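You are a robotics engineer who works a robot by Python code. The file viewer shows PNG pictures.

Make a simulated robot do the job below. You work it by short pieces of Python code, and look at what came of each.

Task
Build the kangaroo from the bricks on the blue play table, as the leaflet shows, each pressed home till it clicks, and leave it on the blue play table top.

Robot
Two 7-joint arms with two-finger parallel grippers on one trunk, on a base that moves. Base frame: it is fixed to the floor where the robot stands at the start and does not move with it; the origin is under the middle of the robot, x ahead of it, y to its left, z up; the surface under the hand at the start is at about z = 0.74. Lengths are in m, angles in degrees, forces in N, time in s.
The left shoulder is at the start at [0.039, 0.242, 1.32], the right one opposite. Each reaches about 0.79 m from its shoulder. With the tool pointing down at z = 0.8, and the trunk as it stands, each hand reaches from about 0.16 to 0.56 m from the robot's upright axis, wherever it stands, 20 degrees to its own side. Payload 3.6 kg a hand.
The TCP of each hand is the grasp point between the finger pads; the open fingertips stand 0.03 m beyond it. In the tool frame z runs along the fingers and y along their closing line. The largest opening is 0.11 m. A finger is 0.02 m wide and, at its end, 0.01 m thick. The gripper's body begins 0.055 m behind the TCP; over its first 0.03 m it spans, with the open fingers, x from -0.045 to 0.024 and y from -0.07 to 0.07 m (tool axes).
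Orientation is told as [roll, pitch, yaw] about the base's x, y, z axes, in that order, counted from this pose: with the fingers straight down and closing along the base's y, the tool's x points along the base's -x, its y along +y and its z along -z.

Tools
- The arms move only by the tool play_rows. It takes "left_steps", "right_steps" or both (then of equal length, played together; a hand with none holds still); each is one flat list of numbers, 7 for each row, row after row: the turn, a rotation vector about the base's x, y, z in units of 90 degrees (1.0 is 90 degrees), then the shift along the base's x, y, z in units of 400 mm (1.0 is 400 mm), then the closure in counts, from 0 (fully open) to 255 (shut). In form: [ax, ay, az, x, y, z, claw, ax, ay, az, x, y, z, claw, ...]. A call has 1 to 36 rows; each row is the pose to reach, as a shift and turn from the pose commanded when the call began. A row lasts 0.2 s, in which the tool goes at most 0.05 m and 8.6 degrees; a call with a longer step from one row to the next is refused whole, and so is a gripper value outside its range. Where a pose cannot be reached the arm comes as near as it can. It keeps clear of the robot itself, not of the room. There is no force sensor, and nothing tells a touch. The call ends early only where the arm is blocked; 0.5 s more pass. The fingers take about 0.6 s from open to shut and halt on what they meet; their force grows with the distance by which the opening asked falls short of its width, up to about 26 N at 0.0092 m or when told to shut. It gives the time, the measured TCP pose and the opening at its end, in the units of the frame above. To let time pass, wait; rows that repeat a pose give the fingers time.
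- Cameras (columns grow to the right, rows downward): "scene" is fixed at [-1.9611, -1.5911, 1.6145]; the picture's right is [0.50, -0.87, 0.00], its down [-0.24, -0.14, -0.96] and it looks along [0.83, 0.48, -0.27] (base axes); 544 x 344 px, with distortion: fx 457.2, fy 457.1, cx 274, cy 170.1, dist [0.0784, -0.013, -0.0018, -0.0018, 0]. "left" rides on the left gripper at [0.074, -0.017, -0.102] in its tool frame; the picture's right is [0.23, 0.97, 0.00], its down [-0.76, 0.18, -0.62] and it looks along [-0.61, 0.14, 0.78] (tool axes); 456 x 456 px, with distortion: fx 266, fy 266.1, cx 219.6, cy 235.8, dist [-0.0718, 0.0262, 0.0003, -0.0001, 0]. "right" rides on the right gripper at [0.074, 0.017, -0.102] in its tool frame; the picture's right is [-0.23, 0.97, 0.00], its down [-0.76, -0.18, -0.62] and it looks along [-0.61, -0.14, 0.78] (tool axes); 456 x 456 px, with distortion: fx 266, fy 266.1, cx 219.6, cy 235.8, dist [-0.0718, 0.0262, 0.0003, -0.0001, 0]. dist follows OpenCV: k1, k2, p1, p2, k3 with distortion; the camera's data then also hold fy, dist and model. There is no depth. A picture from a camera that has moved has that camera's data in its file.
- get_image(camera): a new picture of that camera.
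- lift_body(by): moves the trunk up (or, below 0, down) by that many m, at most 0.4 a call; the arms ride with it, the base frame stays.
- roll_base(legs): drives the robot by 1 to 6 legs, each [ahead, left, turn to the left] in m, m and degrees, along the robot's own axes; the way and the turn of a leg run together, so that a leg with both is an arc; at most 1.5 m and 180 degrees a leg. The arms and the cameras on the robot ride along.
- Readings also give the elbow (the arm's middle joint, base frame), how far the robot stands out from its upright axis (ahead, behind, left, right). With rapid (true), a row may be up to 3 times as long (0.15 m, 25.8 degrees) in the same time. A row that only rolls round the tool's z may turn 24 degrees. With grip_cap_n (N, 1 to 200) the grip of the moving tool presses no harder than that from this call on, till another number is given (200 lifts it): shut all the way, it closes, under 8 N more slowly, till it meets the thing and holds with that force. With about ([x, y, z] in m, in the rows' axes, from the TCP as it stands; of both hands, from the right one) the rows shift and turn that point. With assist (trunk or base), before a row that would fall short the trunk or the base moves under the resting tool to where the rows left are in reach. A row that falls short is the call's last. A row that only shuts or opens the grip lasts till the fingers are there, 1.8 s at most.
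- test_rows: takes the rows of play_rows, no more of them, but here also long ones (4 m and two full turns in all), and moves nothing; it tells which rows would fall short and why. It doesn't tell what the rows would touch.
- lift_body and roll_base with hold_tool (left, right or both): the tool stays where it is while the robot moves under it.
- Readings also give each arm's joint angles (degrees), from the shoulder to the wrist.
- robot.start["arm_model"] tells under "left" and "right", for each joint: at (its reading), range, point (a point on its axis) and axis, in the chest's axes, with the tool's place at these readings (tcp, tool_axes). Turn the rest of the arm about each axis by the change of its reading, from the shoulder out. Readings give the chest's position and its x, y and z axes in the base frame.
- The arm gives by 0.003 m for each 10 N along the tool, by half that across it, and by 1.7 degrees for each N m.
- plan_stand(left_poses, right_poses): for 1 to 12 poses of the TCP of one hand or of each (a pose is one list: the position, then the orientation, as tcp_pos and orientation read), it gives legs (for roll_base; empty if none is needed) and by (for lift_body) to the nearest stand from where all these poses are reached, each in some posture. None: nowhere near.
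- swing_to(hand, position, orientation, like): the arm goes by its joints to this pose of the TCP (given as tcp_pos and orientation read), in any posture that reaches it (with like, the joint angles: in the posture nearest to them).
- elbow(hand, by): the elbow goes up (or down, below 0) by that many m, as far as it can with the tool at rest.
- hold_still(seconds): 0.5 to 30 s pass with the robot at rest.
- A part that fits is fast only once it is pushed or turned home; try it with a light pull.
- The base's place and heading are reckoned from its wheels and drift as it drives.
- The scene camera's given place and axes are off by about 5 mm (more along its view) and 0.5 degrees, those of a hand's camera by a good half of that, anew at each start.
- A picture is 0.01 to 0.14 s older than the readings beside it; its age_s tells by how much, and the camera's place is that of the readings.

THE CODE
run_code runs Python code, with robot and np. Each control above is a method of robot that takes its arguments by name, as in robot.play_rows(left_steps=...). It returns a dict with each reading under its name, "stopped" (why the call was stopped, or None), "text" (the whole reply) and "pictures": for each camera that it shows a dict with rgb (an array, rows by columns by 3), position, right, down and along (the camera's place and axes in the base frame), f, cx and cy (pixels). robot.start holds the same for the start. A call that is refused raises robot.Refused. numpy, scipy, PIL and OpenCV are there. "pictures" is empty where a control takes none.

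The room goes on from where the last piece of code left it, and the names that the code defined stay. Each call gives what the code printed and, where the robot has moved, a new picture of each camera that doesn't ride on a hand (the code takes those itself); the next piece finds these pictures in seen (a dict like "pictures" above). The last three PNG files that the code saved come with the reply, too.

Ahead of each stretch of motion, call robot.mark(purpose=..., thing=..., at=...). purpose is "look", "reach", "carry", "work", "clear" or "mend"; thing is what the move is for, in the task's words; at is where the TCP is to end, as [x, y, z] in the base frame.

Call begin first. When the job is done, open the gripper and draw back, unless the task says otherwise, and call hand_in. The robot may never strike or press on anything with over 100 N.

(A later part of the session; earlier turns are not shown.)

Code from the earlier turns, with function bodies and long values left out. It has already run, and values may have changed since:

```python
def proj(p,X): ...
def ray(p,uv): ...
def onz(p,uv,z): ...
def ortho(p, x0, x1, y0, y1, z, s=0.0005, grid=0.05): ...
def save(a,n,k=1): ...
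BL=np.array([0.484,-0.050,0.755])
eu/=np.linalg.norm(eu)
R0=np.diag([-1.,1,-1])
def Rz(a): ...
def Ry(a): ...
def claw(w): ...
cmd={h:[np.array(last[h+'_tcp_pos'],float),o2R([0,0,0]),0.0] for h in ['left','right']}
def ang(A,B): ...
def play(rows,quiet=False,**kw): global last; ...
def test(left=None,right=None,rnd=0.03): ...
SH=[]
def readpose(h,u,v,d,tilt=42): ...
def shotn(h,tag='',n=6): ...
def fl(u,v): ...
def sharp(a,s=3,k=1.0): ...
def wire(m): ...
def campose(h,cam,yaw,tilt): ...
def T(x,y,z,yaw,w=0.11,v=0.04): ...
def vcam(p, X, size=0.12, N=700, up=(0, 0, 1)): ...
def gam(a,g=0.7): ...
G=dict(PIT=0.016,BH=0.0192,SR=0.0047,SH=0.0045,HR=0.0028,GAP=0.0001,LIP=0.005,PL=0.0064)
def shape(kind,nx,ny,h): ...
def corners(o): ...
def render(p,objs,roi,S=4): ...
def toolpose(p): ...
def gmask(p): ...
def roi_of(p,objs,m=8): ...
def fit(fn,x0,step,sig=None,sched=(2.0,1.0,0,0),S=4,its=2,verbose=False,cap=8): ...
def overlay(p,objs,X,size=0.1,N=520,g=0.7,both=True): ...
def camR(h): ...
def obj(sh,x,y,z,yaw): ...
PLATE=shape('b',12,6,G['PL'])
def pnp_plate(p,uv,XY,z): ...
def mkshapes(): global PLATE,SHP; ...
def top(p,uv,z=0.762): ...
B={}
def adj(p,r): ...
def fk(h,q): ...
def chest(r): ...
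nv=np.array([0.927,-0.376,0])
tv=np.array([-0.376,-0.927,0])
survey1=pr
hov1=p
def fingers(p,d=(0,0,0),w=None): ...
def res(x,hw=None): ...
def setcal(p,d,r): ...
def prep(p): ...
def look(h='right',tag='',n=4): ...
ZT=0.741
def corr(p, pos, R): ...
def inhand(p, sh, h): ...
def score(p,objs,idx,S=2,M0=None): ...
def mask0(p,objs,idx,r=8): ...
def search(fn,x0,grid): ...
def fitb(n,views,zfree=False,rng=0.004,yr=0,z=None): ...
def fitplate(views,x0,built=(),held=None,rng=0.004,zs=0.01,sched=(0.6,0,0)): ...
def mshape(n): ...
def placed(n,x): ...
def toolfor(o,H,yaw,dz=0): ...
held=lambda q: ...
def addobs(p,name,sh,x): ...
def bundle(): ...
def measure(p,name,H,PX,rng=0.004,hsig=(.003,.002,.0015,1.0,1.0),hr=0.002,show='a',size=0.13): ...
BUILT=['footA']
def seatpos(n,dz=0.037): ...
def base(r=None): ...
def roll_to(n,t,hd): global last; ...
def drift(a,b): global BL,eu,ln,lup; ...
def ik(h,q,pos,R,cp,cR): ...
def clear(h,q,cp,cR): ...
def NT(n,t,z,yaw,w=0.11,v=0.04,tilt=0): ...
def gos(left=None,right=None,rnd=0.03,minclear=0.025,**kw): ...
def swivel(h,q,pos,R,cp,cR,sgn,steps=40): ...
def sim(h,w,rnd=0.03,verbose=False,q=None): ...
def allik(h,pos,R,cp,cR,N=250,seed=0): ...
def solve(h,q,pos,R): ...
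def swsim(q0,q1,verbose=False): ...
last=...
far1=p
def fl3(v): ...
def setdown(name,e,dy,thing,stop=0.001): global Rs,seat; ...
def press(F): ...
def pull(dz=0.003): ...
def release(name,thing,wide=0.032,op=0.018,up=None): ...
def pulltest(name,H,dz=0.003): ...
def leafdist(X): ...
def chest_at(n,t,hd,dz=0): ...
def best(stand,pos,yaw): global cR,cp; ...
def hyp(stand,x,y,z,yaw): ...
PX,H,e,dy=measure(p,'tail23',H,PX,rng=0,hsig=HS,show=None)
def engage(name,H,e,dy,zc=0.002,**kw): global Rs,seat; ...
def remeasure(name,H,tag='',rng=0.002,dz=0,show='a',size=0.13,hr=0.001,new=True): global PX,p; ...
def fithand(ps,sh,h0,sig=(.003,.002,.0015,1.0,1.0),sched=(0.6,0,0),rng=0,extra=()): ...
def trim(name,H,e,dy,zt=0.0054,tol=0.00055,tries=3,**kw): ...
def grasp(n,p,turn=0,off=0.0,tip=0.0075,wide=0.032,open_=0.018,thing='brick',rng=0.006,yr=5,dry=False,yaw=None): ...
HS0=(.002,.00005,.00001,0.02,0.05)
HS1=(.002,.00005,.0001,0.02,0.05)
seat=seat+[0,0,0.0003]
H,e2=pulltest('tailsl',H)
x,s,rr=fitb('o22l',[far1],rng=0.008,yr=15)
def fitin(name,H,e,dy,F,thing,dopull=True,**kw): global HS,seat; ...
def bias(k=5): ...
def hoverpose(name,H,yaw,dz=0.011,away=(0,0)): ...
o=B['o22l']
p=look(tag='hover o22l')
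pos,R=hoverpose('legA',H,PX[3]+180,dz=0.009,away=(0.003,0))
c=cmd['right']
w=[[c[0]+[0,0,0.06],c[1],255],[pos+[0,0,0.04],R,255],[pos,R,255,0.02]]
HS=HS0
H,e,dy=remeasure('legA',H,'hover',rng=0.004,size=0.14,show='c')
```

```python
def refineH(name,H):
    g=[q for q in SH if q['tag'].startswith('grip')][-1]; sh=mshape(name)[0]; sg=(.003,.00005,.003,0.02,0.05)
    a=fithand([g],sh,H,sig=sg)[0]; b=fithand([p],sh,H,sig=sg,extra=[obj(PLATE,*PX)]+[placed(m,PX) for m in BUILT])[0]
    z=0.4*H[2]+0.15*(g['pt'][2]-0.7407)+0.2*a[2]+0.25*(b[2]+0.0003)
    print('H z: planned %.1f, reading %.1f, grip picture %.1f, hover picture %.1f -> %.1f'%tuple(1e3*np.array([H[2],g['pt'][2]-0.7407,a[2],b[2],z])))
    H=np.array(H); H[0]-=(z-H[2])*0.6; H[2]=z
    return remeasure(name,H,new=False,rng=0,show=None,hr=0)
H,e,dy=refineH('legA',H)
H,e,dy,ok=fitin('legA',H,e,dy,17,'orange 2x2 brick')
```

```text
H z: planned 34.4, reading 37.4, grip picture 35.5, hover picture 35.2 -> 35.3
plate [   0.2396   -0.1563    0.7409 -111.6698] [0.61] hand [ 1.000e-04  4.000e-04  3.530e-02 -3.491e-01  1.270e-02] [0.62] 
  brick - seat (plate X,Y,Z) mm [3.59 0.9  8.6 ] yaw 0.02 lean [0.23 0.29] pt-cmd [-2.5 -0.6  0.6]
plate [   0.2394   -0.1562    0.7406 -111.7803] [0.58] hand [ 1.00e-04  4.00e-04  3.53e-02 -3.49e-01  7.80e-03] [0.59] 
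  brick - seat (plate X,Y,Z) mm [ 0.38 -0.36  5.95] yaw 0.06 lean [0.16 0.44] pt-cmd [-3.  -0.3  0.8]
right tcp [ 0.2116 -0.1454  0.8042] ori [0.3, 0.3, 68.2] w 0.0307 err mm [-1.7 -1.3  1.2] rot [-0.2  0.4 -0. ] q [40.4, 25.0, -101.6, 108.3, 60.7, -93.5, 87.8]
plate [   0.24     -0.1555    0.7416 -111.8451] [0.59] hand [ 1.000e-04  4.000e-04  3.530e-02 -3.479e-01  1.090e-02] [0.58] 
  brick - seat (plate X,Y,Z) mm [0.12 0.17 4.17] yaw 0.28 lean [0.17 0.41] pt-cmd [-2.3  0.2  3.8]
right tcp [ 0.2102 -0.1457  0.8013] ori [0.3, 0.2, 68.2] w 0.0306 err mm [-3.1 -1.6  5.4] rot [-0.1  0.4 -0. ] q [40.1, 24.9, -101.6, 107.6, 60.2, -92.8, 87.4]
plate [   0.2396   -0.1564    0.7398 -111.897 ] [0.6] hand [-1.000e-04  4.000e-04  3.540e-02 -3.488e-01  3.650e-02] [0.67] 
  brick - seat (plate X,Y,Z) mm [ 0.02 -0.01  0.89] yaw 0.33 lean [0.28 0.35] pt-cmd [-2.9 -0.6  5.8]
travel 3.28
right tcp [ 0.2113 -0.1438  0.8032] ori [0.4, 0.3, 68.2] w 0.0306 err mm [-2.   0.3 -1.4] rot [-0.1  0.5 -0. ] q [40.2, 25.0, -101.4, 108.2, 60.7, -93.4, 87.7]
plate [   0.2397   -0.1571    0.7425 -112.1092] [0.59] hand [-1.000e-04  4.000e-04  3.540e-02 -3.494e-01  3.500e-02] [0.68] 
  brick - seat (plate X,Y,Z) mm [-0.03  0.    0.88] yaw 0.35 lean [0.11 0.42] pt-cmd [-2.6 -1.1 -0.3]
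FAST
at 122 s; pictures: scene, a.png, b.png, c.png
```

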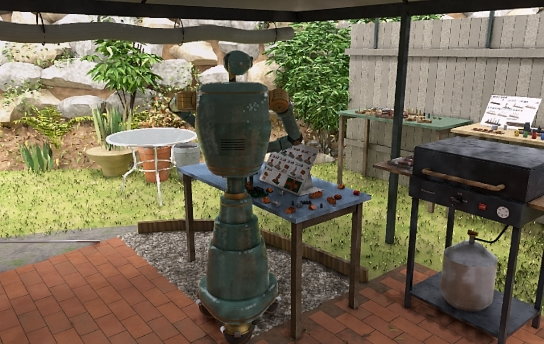

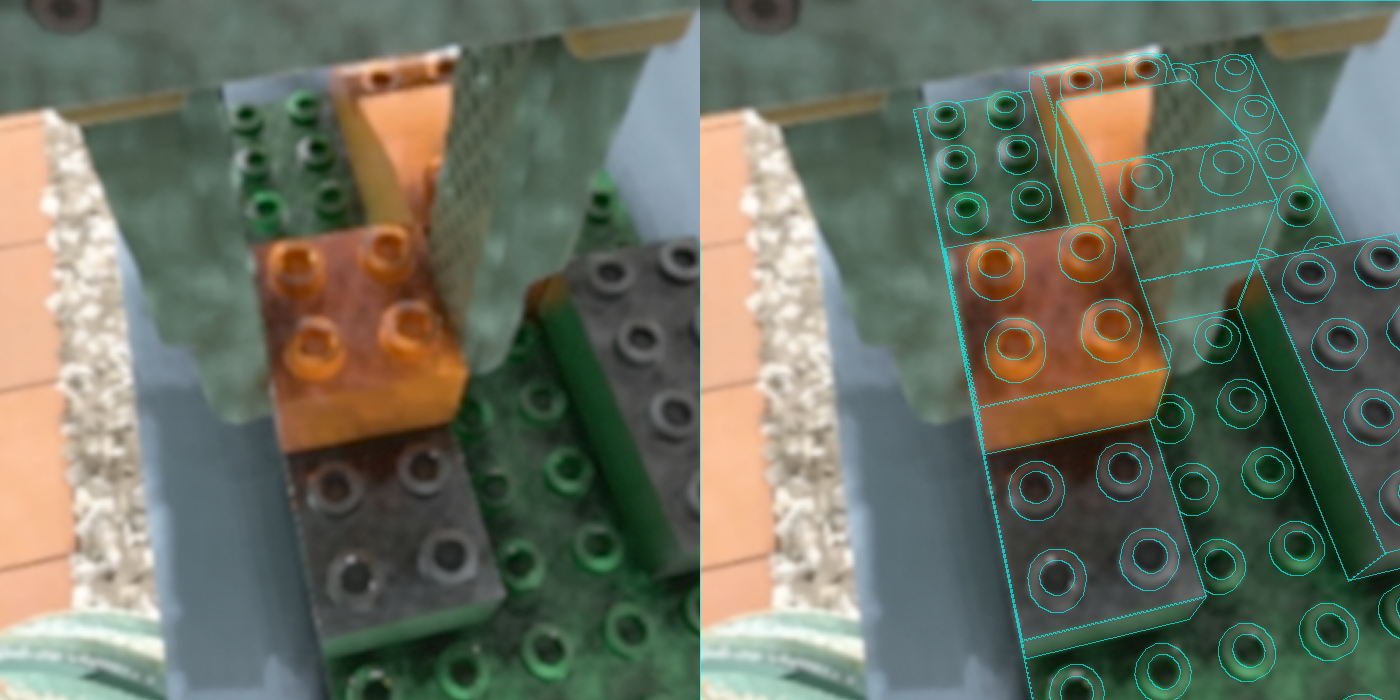

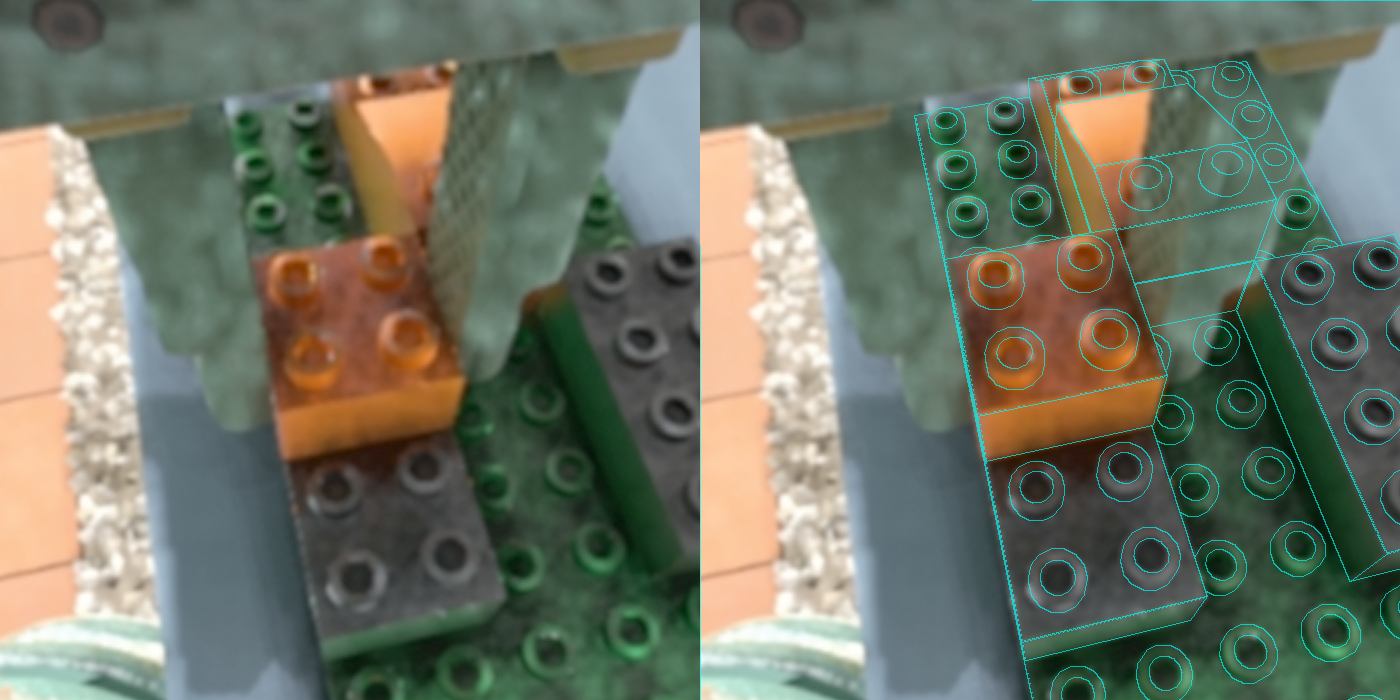

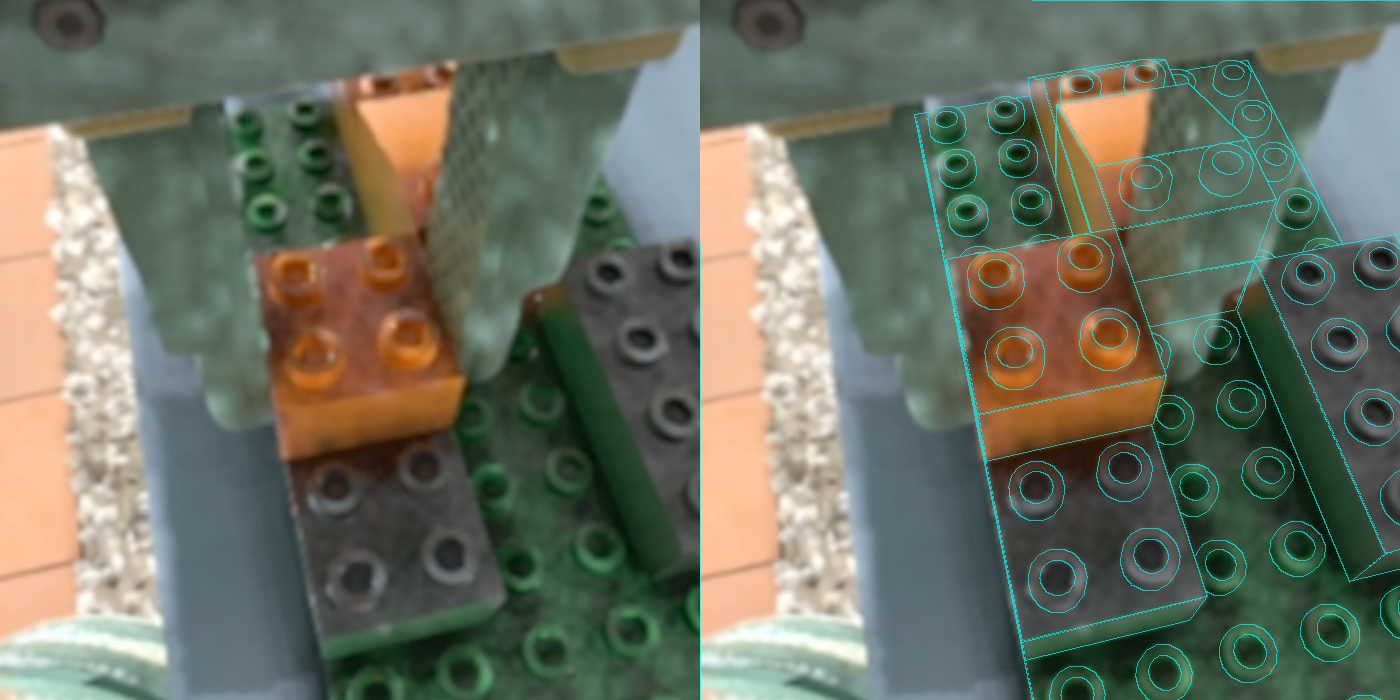

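```python
ppull=p
release('legA','orange 2x2 brick',op=0.014)
def fitBH(ps,built,xs):
    def f(x):
        G['BH']=x[0]; mkshapes(); out=[]
        for i,q in enumerate(ps):
            X=x[1+4*i:5+4*i]; o=[obj(PLATE,*X)]+[placed(m,X) for m in built]; out.append((q,o,list(range(len(o)))))
        return out
    b=G['BH']; x,s,rr=fit(f,np.r_[b,np.concatenate(xs)],[.0001]+[.0002,.0002,.0003,.15]*len(ps),sched=(0.5,0,0),its=3); G['BH']=b; mkshapes(); return x,s,rr
x,s,rr=fitBH([ppull],BUILT,[PX+[0,0,0.0025,0]]); print(x,s,rr)
pl=look('left','step4'); xl,s,rr=fitplate([pl],PX+[0,0.004,0,0],BUILT,rng=0.008); print(xl,rr)
cp,cR=chest(last); o=B['o22r']; c=cmd['right']
w=[[c[0]+[0,0,0.045],c[1],c[2]],NT(0.36,0.2,0.85,70,0.05),NT(0.42,0.41,0.85,70,0.06),T(o[1],o[2],0.84,o[4]+90,0.06)]
sim('right',w+[T(o[1],o[2],0.775,o[4]+90,0.06)],0.04); test(right=w+[T(o[1],o[2],0.775,o[4]+90,0.06)],rnd=0.04)
```

```text
[ 1.94404238e-02  2.39723089e-01 -1.57052284e-01  7.42458527e-01
 -1.12094781e+02] [2.50016559e-05 1.44163662e-05 9.13239514e-06 3.21854676e-05
 1.04989247e-02] [0.61]
[   0.24027018   -0.15053821    0.74017539 -112.38322343] [0.61]
min clearance arm,wrist,hand [0.069 0.102 0.047] end [0.116 0.113 0.119] elbow [ 0.336 -0.634  1.25 ] q [ -0.  83. -79.  82.  98.  -9. -42.]
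19 rows: every row is in reach
at 123 s; pictures: scene
```

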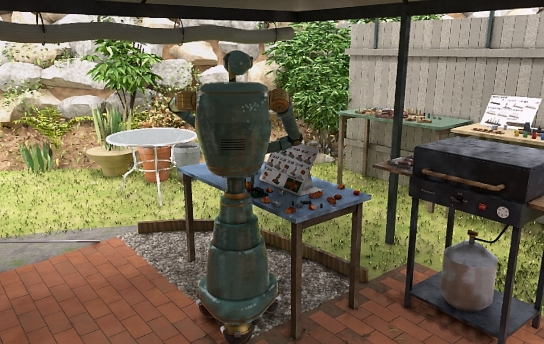

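```python
G['BH']=0.0195; mkshapes()
robot.mark(purpose='reach',thing='orange 2x2 brick',at=fl3([o[1],o[2],0.775]))
w[-1][0]=w[-1][0]-bias()
gos(right=w,rnd=0.04); print(clear('right',last['right_joint angles'],*chest(last)))
p=look(tag='hover o22r'); B['o22r'][4]+=90
pos,R=grasp('o22r',p,tip=0.0045,dry=True); sim('right',[[pos,R,0]])
for n in('o24','o26','s22c'):
    x,s,rr=fitb(n,[p],rng=0.006); print(n,x.round(4),rr)
save(p['rgb'][::-1,::-1],'b',1.5)
```

```text
right tcp [ 0.386  -0.6433  0.8399] ori [0.2, 0.2, 70.3] w 0.0599 err mm [-2.8 -1.2 -0.1] rot [-0.1  0.3 -0.3] q [-12.9, 95.9, -68.8, 95.7, 92.8, -6.0, -34.8]
(array([0.11757721, 0.11312743, 0.11495577]), array([ 0.34839604, -0.63453115,  1.31719198]))
o22r [ 0.3915 -0.6429  0.741  71.1725] [0.56] free z 0.7394
min clearance arm,wrist,hand [0.112 0.109 0.113] end [0.113 0.11  0.116] elbow [ 0.331 -0.637  1.247] q [-11.  82. -65.  81.  99. -12. -45.]
o24 [ 0.316  -0.6341  0.741  42.0065] [0.51]
o26 [  0.3624  -0.5151   0.741  -14.2502] [0.62]
s22c [  0.5819  -0.5863   0.741  153.5744] [0.3]
at 127 s; pictures: scene, a.png, b.png
```

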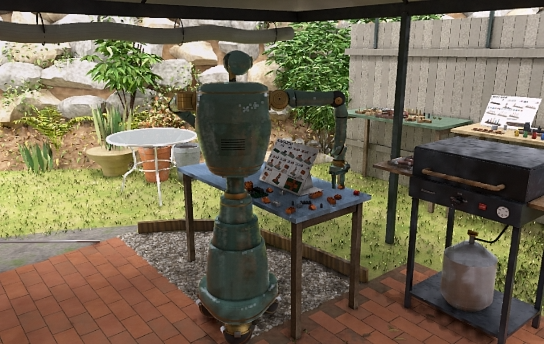

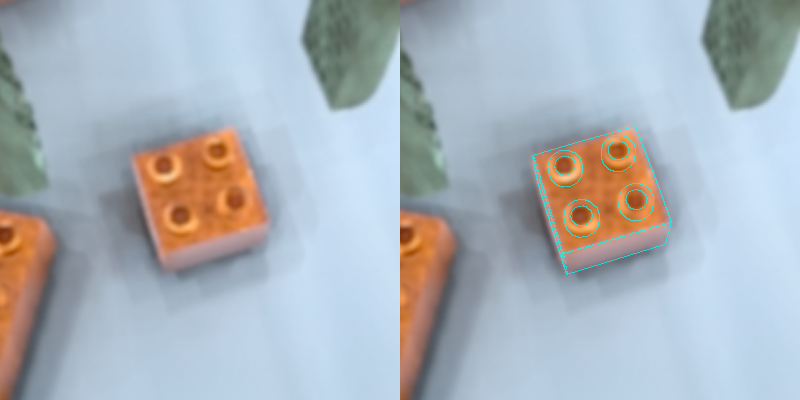

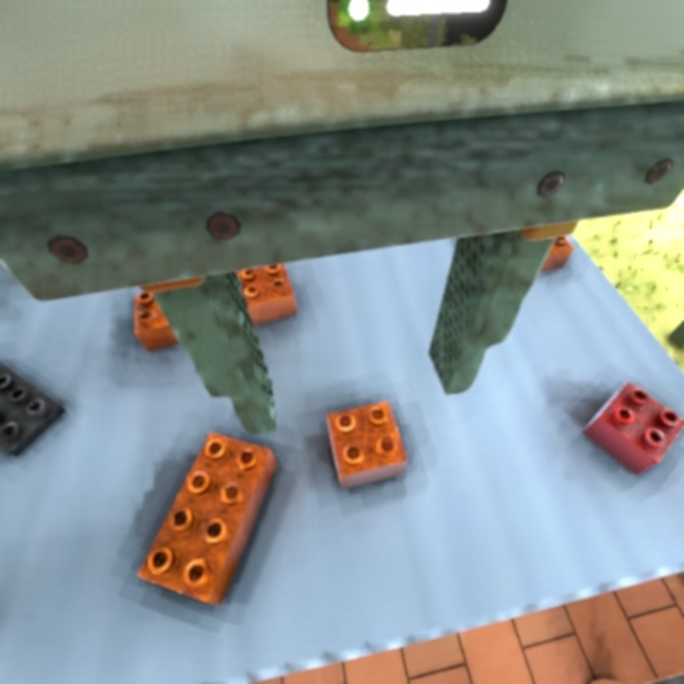

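```python
H=grasp('o22r',p,tip=0.0045,open_=0.014,thing='orange 2x2 brick')
pos,R=hoverpose('legB',H,PX[3]+180,dz=0.009,away=(0.003,0)); c=cmd['right']
w=[[c[0]+[0,0,0.06],c[1],255],NT(0.42,0.41,0.845,70,0),NT(0.36,0.2,0.85,70,0),[pos+[0,0,0.035],R,255],[pos,R,255,0.02]]
sim('right',w,0.035)
robot.mark(purpose='carry',thing='orange 2x2 brick',at=fl3(pos-[0,0,0.009]))
gos(right=w,rnd=0.035)
HS=HS0; H,e,dy=remeasure('legB',H,'hover',rng=0.004,size=0.14,show='c'); H,e,dy=refineH('legB',H)
```

```text
o22r [ 0.3915 -0.6429  0.741  71.1822] [0.56] free z 0.7377
right tcp [ 0.3921 -0.6448  0.7742] ori [0.4, 0.1, 70.7] w 0.0307 err mm [-1.7 -3.1 -0.3] rot [ 0.   0.4 -0.5] q [-10.9, 82.6, -65.9, 81.4, 101.2, -11.7, -46.1]
in hand [ 3.000e-04  4.000e-04  3.440e-02 -3.451e-01  7.960e-02] [0.72]
min clearance arm,wrist,hand [0.064 0.098 0.043] end [0.066 0.159 0.101] elbow [ 0.372 -0.428  1.083] q [ 35.  35. -90. 110.  61. -93.  74.]
right tcp [ 0.2689 -0.1723  0.8076] ori [-0.1, 0.0, 67.9] w 0.0305 err mm [-2.4 -2.3 -0.5] rot [-0.  -0.1 -0.2] q [35.8, 34.8, -91.2, 110.1, 60.2, -91.9, 75.5]
plate [   0.2399   -0.1558    0.7409 -112.1095] [0.62] hand [ 0.0004  0.0005  0.0344 -0.3505  0.0284] [0.67] 
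  brick - seat (plate X,Y,Z) mm [ 4.77 -0.02  8.05] yaw 0.17 lean [0.39 0.12] pt-cmd [-2.9 -2.1  1.1]
H z: planned 34.4, reading 35.7, grip picture 36.6, hover picture 35.7 -> 35.4
plate [   0.2399   -0.1558    0.7409 -112.1029] [0.62] hand [-1.000e-04  4.000e-04  3.540e-02 -3.484e-01  4.730e-02] [0.66] 
  brick - seat (plate X,Y,Z) mm [4.27 0.02 7.01] yaw 0.19 lean [0.39 0.12] pt-cmd [-2.9 -2.1  1.1]
at 134 s; pictures: scene, a.png, b.png, c.png
```

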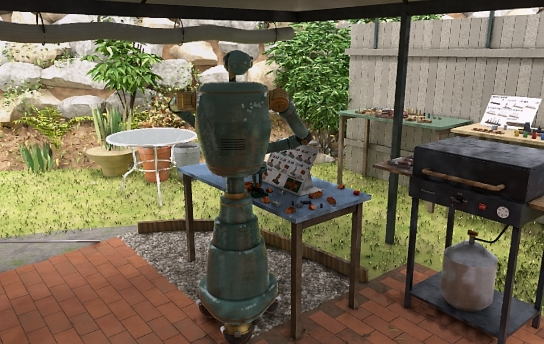

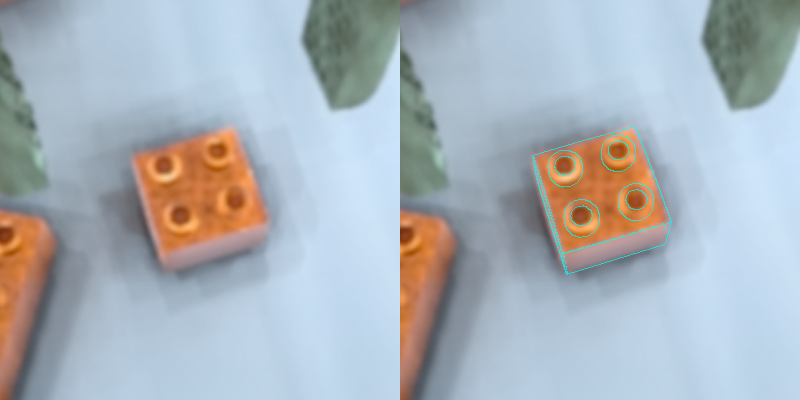

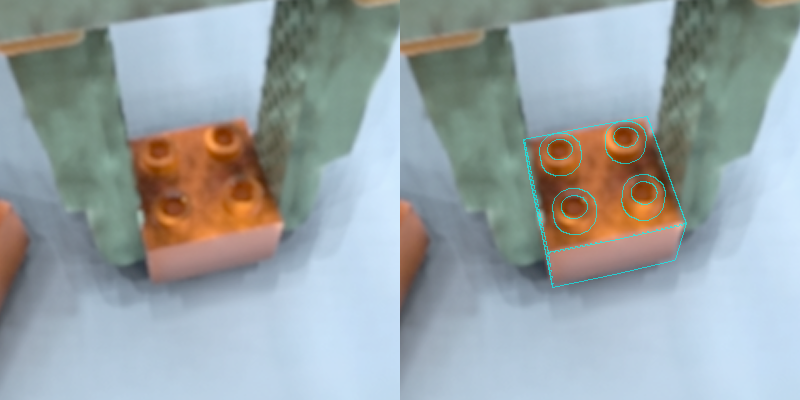

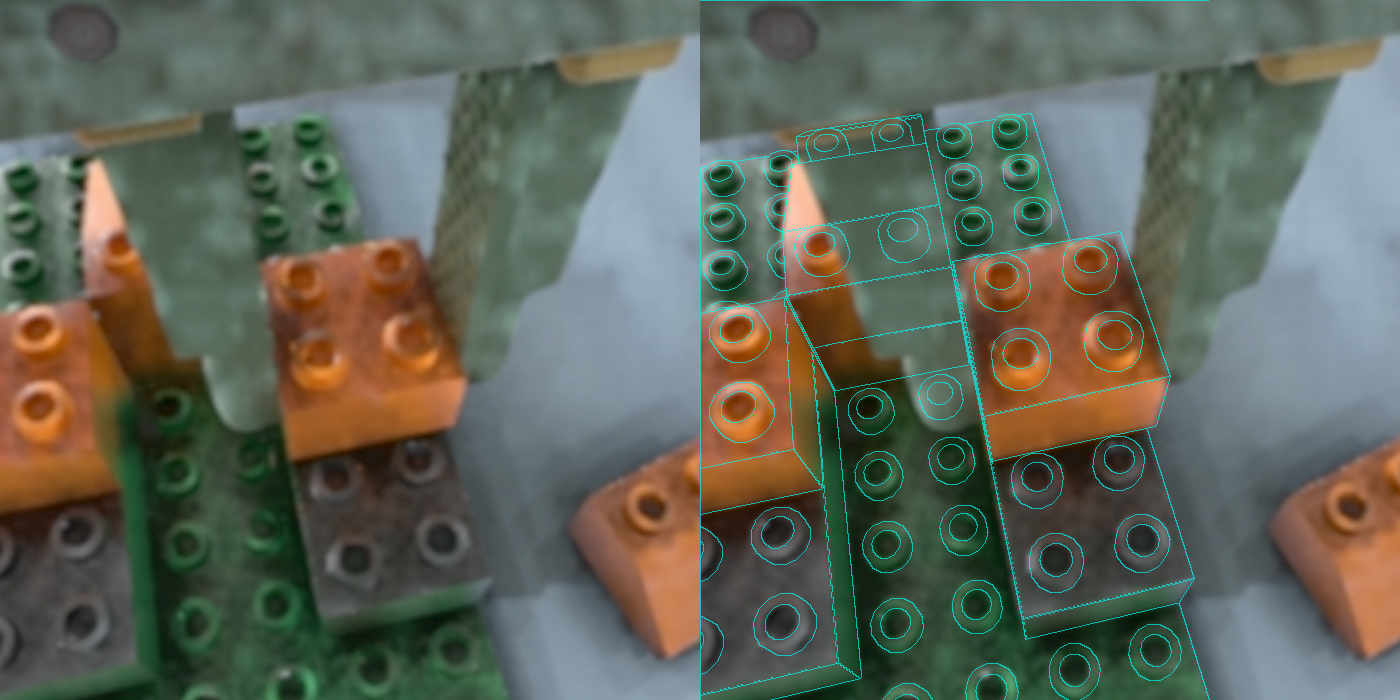

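```python
H,e,dy,ok=fitin('legB',H,e,dy,17,'orange 2x2 brick')
if ok:
    release('legB','orange 2x2 brick',op=0.014)
    cp,cR=chest(last); o=B['o26']; c=cmd['right']; print(o)
    w=[[c[0]+[0,0,0.045],c[1],c[2]],NT(0.37,0.24,0.855,110,0.05),NT(0.43,0.37,0.85,150,0.06),T(o[1],o[2],0.84,o[4]+180,0.06)]
    sim('right',w+[T(o[1],o[2],0.778,o[4]+180,0.06)],0.04,True); test(right=w+[T(o[1],o[2],0.778,o[4]+180,0.06)],rnd=0.04)
```

```text
plate [   0.2404   -0.1557    0.7414 -112.1361] [0.62] hand [-0.      0.0004  0.0354 -0.3483  0.038 ] [0.62] 
  brick - seat (plate X,Y,Z) mm [-0.97 -0.35  5.65] yaw 0.14 lean [0.47 0.08] pt-cmd [-2.2 -0.8  2. ]
plate [   0.2395   -0.1568    0.7409 -112.2483] [0.6] hand [-0.      0.0004  0.0354 -0.3499  0.0352] [0.65] 
  brick - seat (plate X,Y,Z) mm [ 0.17 -0.11  5.27] yaw -0.34 lean [0.46 0.11] pt-cmd [-3.4 -2.4  1.3]
right tcp [ 0.2714 -0.1685  0.8053] ori [0.0, -0.1, 67.4] w 0.0305 err mm [-1.4 -1.6  2.2] rot [ 0.1 -0.  -0.4] q [35.8, 34.1, -90.9, 108.8, 60.2, -91.4, 75.2]
plate [   0.2394   -0.1572    0.7416 -112.194 ] [0.61] hand [-1.000e-04  4.000e-04  3.550e-02 -3.511e-01  4.350e-02] [0.65] 
  brick - seat (plate X,Y,Z) mm [ 0.12 -0.11  3.95] yaw -0.25 lean [0.44 0.09] pt-cmd [-3.5 -2.8  3.7]
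right tcp [ 0.2711 -0.1689  0.8005] ori [0.0, -0.1, 67.5] w 0.0305 err mm [-1.7 -2.   4.5] rot [ 0.1 -0.  -0.3] q [35.6, 33.9, -90.9, 107.9, 59.8, -90.8, 74.6]
plate [   0.241    -0.1562    0.7407 -112.1923] [0.6] hand [-1.000e-04  5.000e-04  3.550e-02 -3.497e-01  3.560e-02] [0.7] 
  brick - seat (plate X,Y,Z) mm [ 0.01 -0.17  0.18] yaw -0.10 lean [0.39 0.07] pt-cmd [-2.  -1.7  6.2]
travel 3.78
right tcp [ 0.2711 -0.1683  0.8031] ori [0.0, -0.1, 67.4] w 0.0305 err mm [-1.7 -1.4 -1. ] rot [ 0.1 -0.  -0.4] q [35.7, 34.1, -90.8, 108.6, 60.1, -91.3, 75.1]
plate [   0.2407   -0.1551    0.7435 -112.4189] [0.61] hand [-2.000e-04  4.000e-04  3.560e-02 -3.506e-01  5.010e-02] [0.71] 
  brick - seat (plate X,Y,Z) mm [ 0.03 -0.1   0.17] yaw -0.11 lean [0.55 0.1 ] pt-cmd [-2.3 -0.8  1. ]
FAST
['26', np.float64(0.358008960249982), np.float64(-0.517709283036851), np.float64(0.7410000000000001), np.float64(-14.926974604902798)]
[ 0.273 -0.167  0.812] [0.067 0.161 0.101] [ 0.376 -0.424  1.087] [ 37.  34. -91. 110.  62. -93.  75.]
[ 0.272 -0.174  0.835] [0.066 0.17  0.108] [ 0.384 -0.432  1.096] [ 38.  37. -90. 115.  64. -96.  77.]
[ 0.269 -0.204  0.847] [0.067 0.168 0.105] [ 0.389 -0.457  1.109] [ 38.  42. -92. 122.  63. -96.  72.]
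[ 0.266 -0.234  0.849] [0.072 0.16  0.097] [ 0.389 -0.483  1.121] [ 37.  47. -94. 125.  60. -94.  65.]
[ 0.263 -0.265  0.85 ] [0.085 0.152 0.09 ] [ 0.388 -0.508  1.135] [ 36.  52. -97. 129.  55. -91.  58.]
[ 0.26  -0.295  0.852] [0.102 0.144 0.084] [ 0.385 -0.532  1.151] [ 35.  57. -99. 131.  51. -87.  50.]
[ 0.256 -0.326  0.853] [0.114 0.136 0.078] [ 0.38  -0.555  1.169] [  34.   63. -102.  133.   46.  -82.   42.]
[ 0.254 -0.355  0.854] [0.124 0.128 0.072] [ 0.375 -0.575  1.188] [  34.   68. -105.  135.   40.  -77.   34.]
[ 0.254 -0.381  0.854] [0.131 0.118 0.066] [ 0.37  -0.591  1.207] [  33.   72. -107.  135.   36.  -72.   25.]
[ 0.255 -0.405  0.853] [0.135 0.108 0.059] [ 0.364 -0.604  1.223] [  33.   76. -109.  134.   31.  -67.   17.]
[ 0.256 -0.429  0.853] [0.138 0.099 0.053] [ 0.359 -0.614  1.239] [  33.   80. -111.  133.   27.  -62.    8.]
[ 0.257 -0.452  0.852] [0.139 0.094 0.047] [ 0.352 -0.624  1.255] [  32.   83. -113.  132.   23.  -56.    0.]
[ 0.258 -0.476  0.851] [0.135 0.092 0.044] [ 0.346 -0.631  1.269] [  32.   86. -115.  130.   19.  -51.   -8.]
[ 0.266 -0.497  0.85 ] [0.128 0.087 0.042] [ 0.341 -0.637  1.282] [  32.   89. -115.  128.   17.  -45.  -17.]
[ 0.294 -0.509  0.847] [0.103 0.065 0.026] [ 0.339 -0.639  1.291] [  34.   91. -114.  124.   23.  -39.  -33.]
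[ 0.332 -0.514  0.841] [0.068 0.033 0.005] [ 0.341 -0.638  1.293] [  36.   91. -111.  119.   35.  -35.  -52.]
[ 0.356 -0.518  0.815] [0.037 0.012 0.002] [ 0.351 -0.628  1.273] [  37.   87. -110.  111.   40.  -32.  -61.]
[ 0.358 -0.518  0.789] [0.028 0.01  0.   ] [ 0.359 -0.618  1.251] [  36.   82. -110.  105.   37.  -29.  -59.]
[ 0.358 -0.518  0.778] [0.025 0.01  0.   ] [ 0.361 -0.613  1.241] [  35.   80. -110.  103.   36.  -28.  -58.]
min clearance arm,wrist,hand [0.025 0.01  0.   ] end [0.025 0.01  0.   ] elbow [ 0.361 -0.613  1.241] q [  35.   80. -110.  103.   36.  -28.  -58.]
19 rows: every row is in reach
at 138 s; pictures: scene, a.png, b.png, c.png
```

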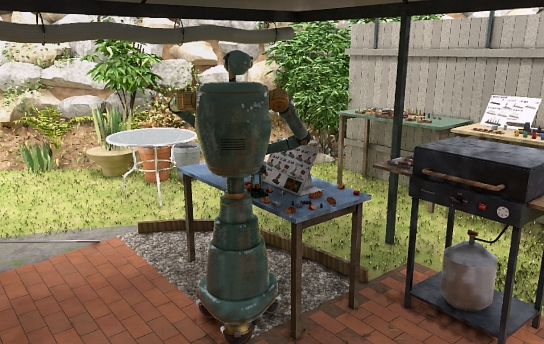

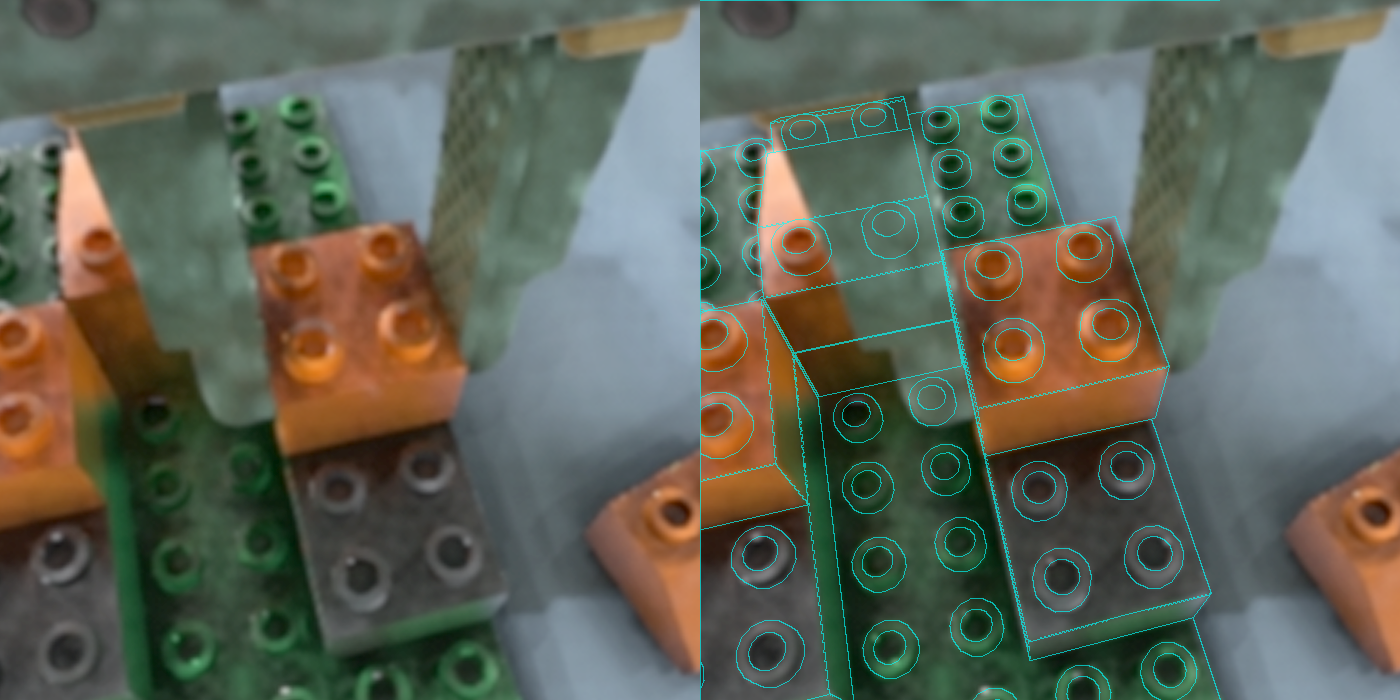

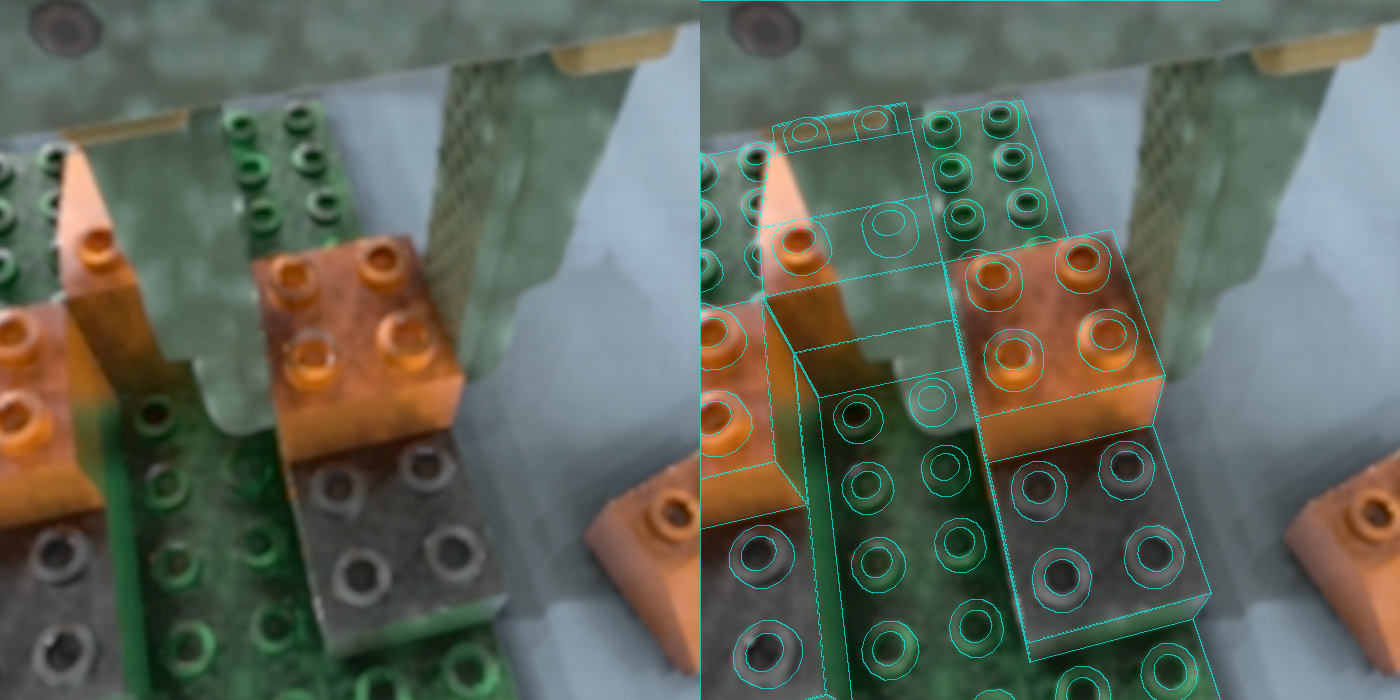

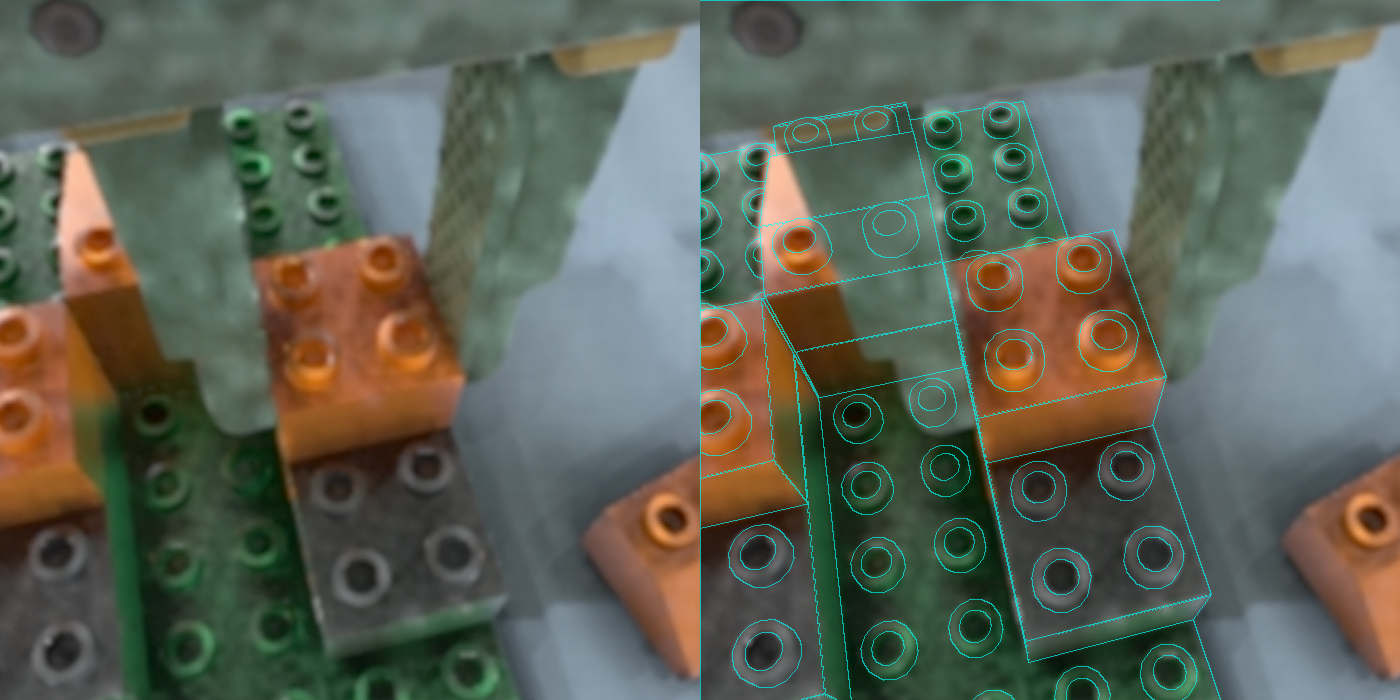

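```python
qd=[q for q in SH if q['tag']=='hover dark2'][0]; qo=[q for q in SH if q['tag']=='hover o22r'][0]
save(ortho(survey1,0.25,0.55,-0.6,-0.35,0.744,0.0004),'a')
for q in(survey1,hov1,qd):
    x,s,rr=fitb('o26',[q],rng=0.008); print(q['tag'],x.round(4),rr)
    if q is survey1: xs=x
e1=onz(survey1,[fl(478,478),fl(543,327)],0.743); e2=onz(hov1,[fl(707,437),fl(903,293)],0.743); e3=onz(qd,[fl(492,467),fl(300,390)],0.743)
for e_,c_ in((e1,xs),(e2,xs),(e3,[0.3622,-0.518])):
    d=e_[1]-e_[0]; d/=np.linalg.norm(d); print(e_.round(3),'dir',np.degrees(np.arctan2(d[1],d[0])).round(1),'distance of brick centre',np.cross(d[:2],np.array(c_[:2])-e_[0][:2]).round(4))
print('model edge',((BL+eu*0.42)@np.c_[nv,tv]).round(3),np.degrees(np.arctan2(eu[1],eu[0]))+90,'brick u',(np.array([0.3624,-0.5151,0.75])-BL)@eu)
# board's right edge seen in the right camera from the reading poses
for q,uvs in((SH[3],[(712,492),(765,900)]),):
    d=ray(q,[fl(*u) for u in uvs]); print(q['position'],d)
```

```text
survey1 [  0.3625  -0.512    0.741  -13.5696] [0.62]
hover dark1 [  0.3643  -0.5143   0.741  -13.8373] [0.43]
hover dark2 [  0.3622  -0.5166   0.741  -13.3205] [0.57]
[[ 0.317 -0.431  0.743]
 [ 0.484 -0.502  0.743]] dir -23.1 distance of brick centre -0.0571
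[[ 0.321 -0.429  0.743]
 [ 0.495 -0.507  0.743]] dir -24.3 distance of brick centre -0.0584
[[ 0.49  -0.509  0.743]
 [ 0.371 -0.458  0.743]] dir 156.6 distance of brick centre 0.0588
model edge [0.45  0.287] -24.749313194854608 brick u 0.4708441993296156
[ 0.30591737 -0.31865929  1.06240907] [[ 0.6353973  -0.73329289 -0.24197482]
 [ 0.35768403 -0.5905196  -0.72342846]]
at 138 s; pictures: a.png
```

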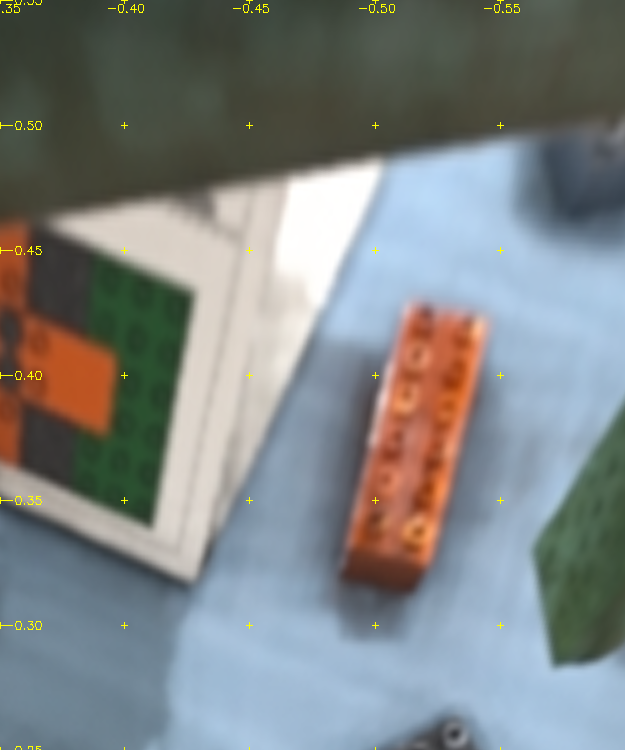

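```python
def inhand(p,sh,h): return (sh,p['Rt']@R0@Ry(h[3])@Rz(h[4]),p['pt']+p['Rt']@np.array(h[:3]))
def remeasure(name,H,tag='',rng=0.002,dz=0,show='a',size=0.13,hr=0.001,new=True):
    global PX,p
    if new: p=look(tag=tag+' '+name)
    H=np.array(H); k=round(H[4]/90); H[4]=k*90+0.05; H[1]=0.0004; H[3]=-0.35
    x,h,e,dy=measure(p,name,H,PX+[0,0,dz,0],rng=rng,hsig=HS,hr=hr,show=show,size=size)
    if not dz: PX=x
    return h,e,dy
def grasp(n,p,turn=0,off=0.0,tip=0.0075,wide=0.032,open_=0.018,thing='brick',rng=0.006,yr=5,dry=False,yaw=None,via=0.03):
    x,s,rr=fitb(n,[p],rng=rng,yr=yr); B[n][1:]=list(x); xz=fitb(n,[p],True,rng=0)[0]; print(n,x.round(4),rr,'free z %.4f'%xz[2])
    o=obj(SHP[B[n][0]],*x); save(overlay(p,[o],x[:3]+[0,0,.01],0.13,400),'a')
    if rr[0]>0.8 or abs(xz[2]-ZT)>0.006: raise RuntimeError('doubtful fit')
    R=Rz(x[3]+turn if yaw is None else yaw)@R0; pos=np.array([x[0],x[1],ZT+0.03+tip])-R[:,0]*off+(p['cmd'][0]-p['pt'])*[1,1,0]+[0,0,-0.001]
    if ang(R,cmd['right'][1])>25: raise RuntimeError('big turn')
    if dry: return pos,R
    robot.mark(purpose='reach',thing=thing,at=fl3(pos))
    c=cmd['right']; w=[[pos+[0,0,min(via,(c[0][2]-pos[2])*0.7)],R,claw(wide+open_),0.035],[pos,R,claw(wide+open_),0.02]]
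    gos(right=w,rnd=0.012,quiet=True)
    play({'right':[[pos,R,255]]})
    g=look(tag='grip '+n); k=round(-turn/90); H=np.array([off,0.0004,0.03+tip+0.0004,-0.35,k*90+0.05])
    H,s,rr=fithand([g],SHP[B[n][0]],H,sig=HS0,rng=0.004); print('in hand',H.round(4),rr)
    o=inhand(g,SHP[B[n][0]],H); save(overlay(g,[o],o[2]+[0,0,.01],0.13,400),'b')
    if not (wide-0.004<last['right_width']<wide+0.001): raise RuntimeError('odd width')
    return H
B['o26'][1:]=[0.3624,-0.5151,ZT,-13.8]; o=B['o26']; c=cmd['right']
hv=T(o[1],o[2],0.825,76.2,0.11,0.03); hv[0]=hv[0]+tv*0.016-bias()
w=[[c[0]+[0,0,0.045],c[1],c[2]],NT(0.37,0.24,0.85,72,0.08),NT(0.43,0.40,0.84,76,0.11),hv]
sim('right',w,0.035)
robot.mark(purpose='reach',thing='orange 2x6 brick',at=fl3([o[1],o[2],0.775]))
gos(right=w,rnd=0.035); print(clear('right',last['right_joint angles'],*chest(last)))
p=look(tag='hover o26'); pl=look('left')
pos,R=grasp('o26',p,turn=90,off=-0.004,tip=0.0045,dry=True); sim('right',[[pos,R,0]])
save(p['rgb'][::-1,::-1],'b',1.5); save(gam(vcam(pl,p['pt']+[0,0,0.08],0.35)['rgb']),'c')
```

```text
min clearance arm,wrist,hand [0.043 0.021 0.018] end [0.043 0.021 0.021] elbow [ 0.345 -0.634  1.284] q [ 25.  89. -97. 111.  42. -30.  23.]
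right tcp [ 0.3562 -0.5324  0.8254] ori [0.2, 0.0, 75.9] w 0.1098 err mm [-2.5 -3.6  0.4] rot [ 0.   0.2 -0.3] q [21.4, 89.8, -94.5, 111.8, 41.1, -29.6, 24.0]
(array([0.04772383, 0.02522808, 0.02413615]), array([ 0.3446257 , -0.63532452,  1.28609373]))
o26 [  0.3625  -0.5149   0.741  -13.9044] [0.61] free z 0.7401
min clearance arm,wrist,hand [0.018 0.007 0.009] end [0.018 0.007 0.009] elbow [ 0.353 -0.618  1.235] q [ 21.  80. -94. 101.  41. -29.  24.]
at 142 s; pictures: scene, a.png, b.png, c.png
```

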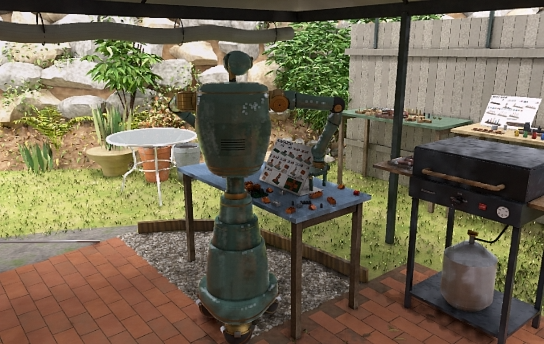

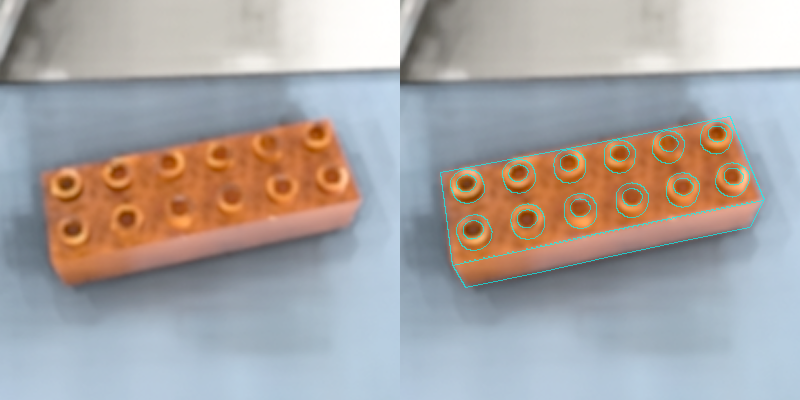

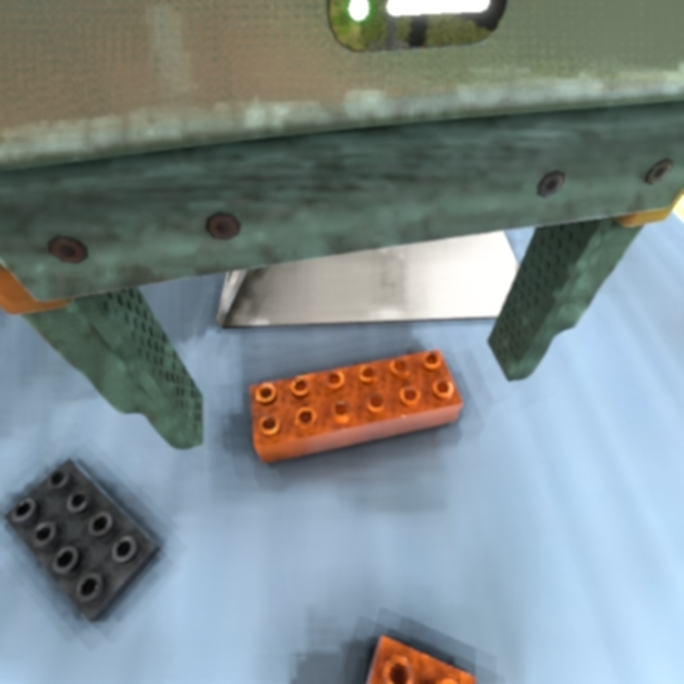

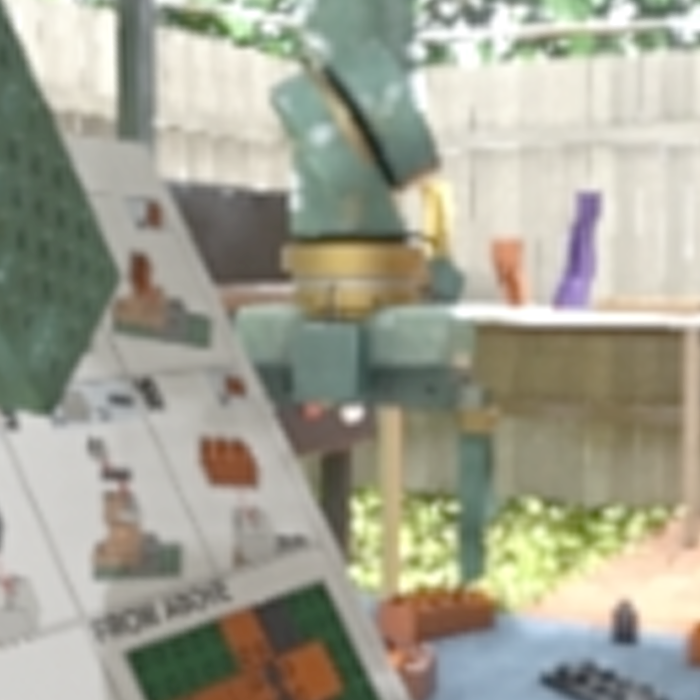

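```python
H=grasp('o26',p,turn=90,off=-0.004,tip=0.0045,wide=0.096,open_=0.014,thing='orange 2x6 brick',via=0.022)
pos,R=hoverpose('hip',H,PX[3]+180,dz=0.009); c=cmd['right']
w=[[c[0]+[0,0,0.035]+tv*0.015,c[1],255,0.025],NT(0.47,0.39,0.845,75,0),NT(0.39,0.36,0.86,73,0),NT(0.34,0.2,0.865,70,0),[pos+[0,0,0.03],R,255],[pos,R,255,0.02]]
sim('right',w,0.025)
robot.mark(purpose='carry',thing='orange 2x6 brick',at=fl3(pos-[0,0,0.009]))
gos(right=w,rnd=0.025)
HS=HS0; H,e,dy=remeasure('hip',H,'hover',rng=0.004,size=0.17,show='c'); H,e,dy=refineH('hip',H)
```

```text
o26 [  0.3625  -0.5148   0.741  -13.9052] [0.61] free z 0.7401
right tcp [ 0.3619 -0.5188  0.7742] ori [0.2, 0.0, 75.9] w 0.0948 err mm [-2.4 -2.1 -0.3] rot [ 0.   0.2 -0.2] q [20.6, 80.3, -94.1, 101.8, 41.0, -28.8, 24.2]
in hand [-3.7000e-03  6.0000e-04  3.4900e-02 -3.5350e-01 -8.9856e+01] [0.63]
min clearance arm,wrist,hand [0.024 0.011 0.015] end [0.073 0.196 0.136] elbow [ 0.355 -0.42   1.068] q [  31.   31.  -86.  114.   62. -103.   80.]
right tcp [ 0.2401 -0.1587  0.8285] ori [0.2, 0.0, 67.5] w 0.0948 err mm [-2.8 -0.8 -0.5] rot [ 0.1  0.2 -0.3] q [34.6, 31.5, -90.0, 114.2, 62.9, -100.7, 82.8]
plate [   0.2404   -0.1565    0.7405 -112.3223] [0.59] hand [-3.50000e-03  5.00000e-04  3.49000e-02 -3.42300e-01 -8.98532e+01] [0.6] 
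  brick - seat (plate X,Y,Z) mm [-1.48  0.41  9.15] yaw 0.18 lean [0.29 0.25] pt-cmd [-2.3 -0.9  1. ]
H z: planned 34.9, reading 35.7, grip picture 36.2, hover picture 35.8 -> 35.6
plate [   0.2404   -0.1565    0.7405 -112.3113] [0.58] hand [-3.90000e-03  5.00000e-04  3.56000e-02 -3.36900e-01 -8.98644e+01] [0.58] 
  brick - seat (plate X,Y,Z) mm [-1.87  0.46  8.46] yaw 0.16 lean [0.28 0.25] pt-cmd [-2.3 -0.9  1. ]
at 149 s; pictures: scene, a.png, b.png, c.png
```

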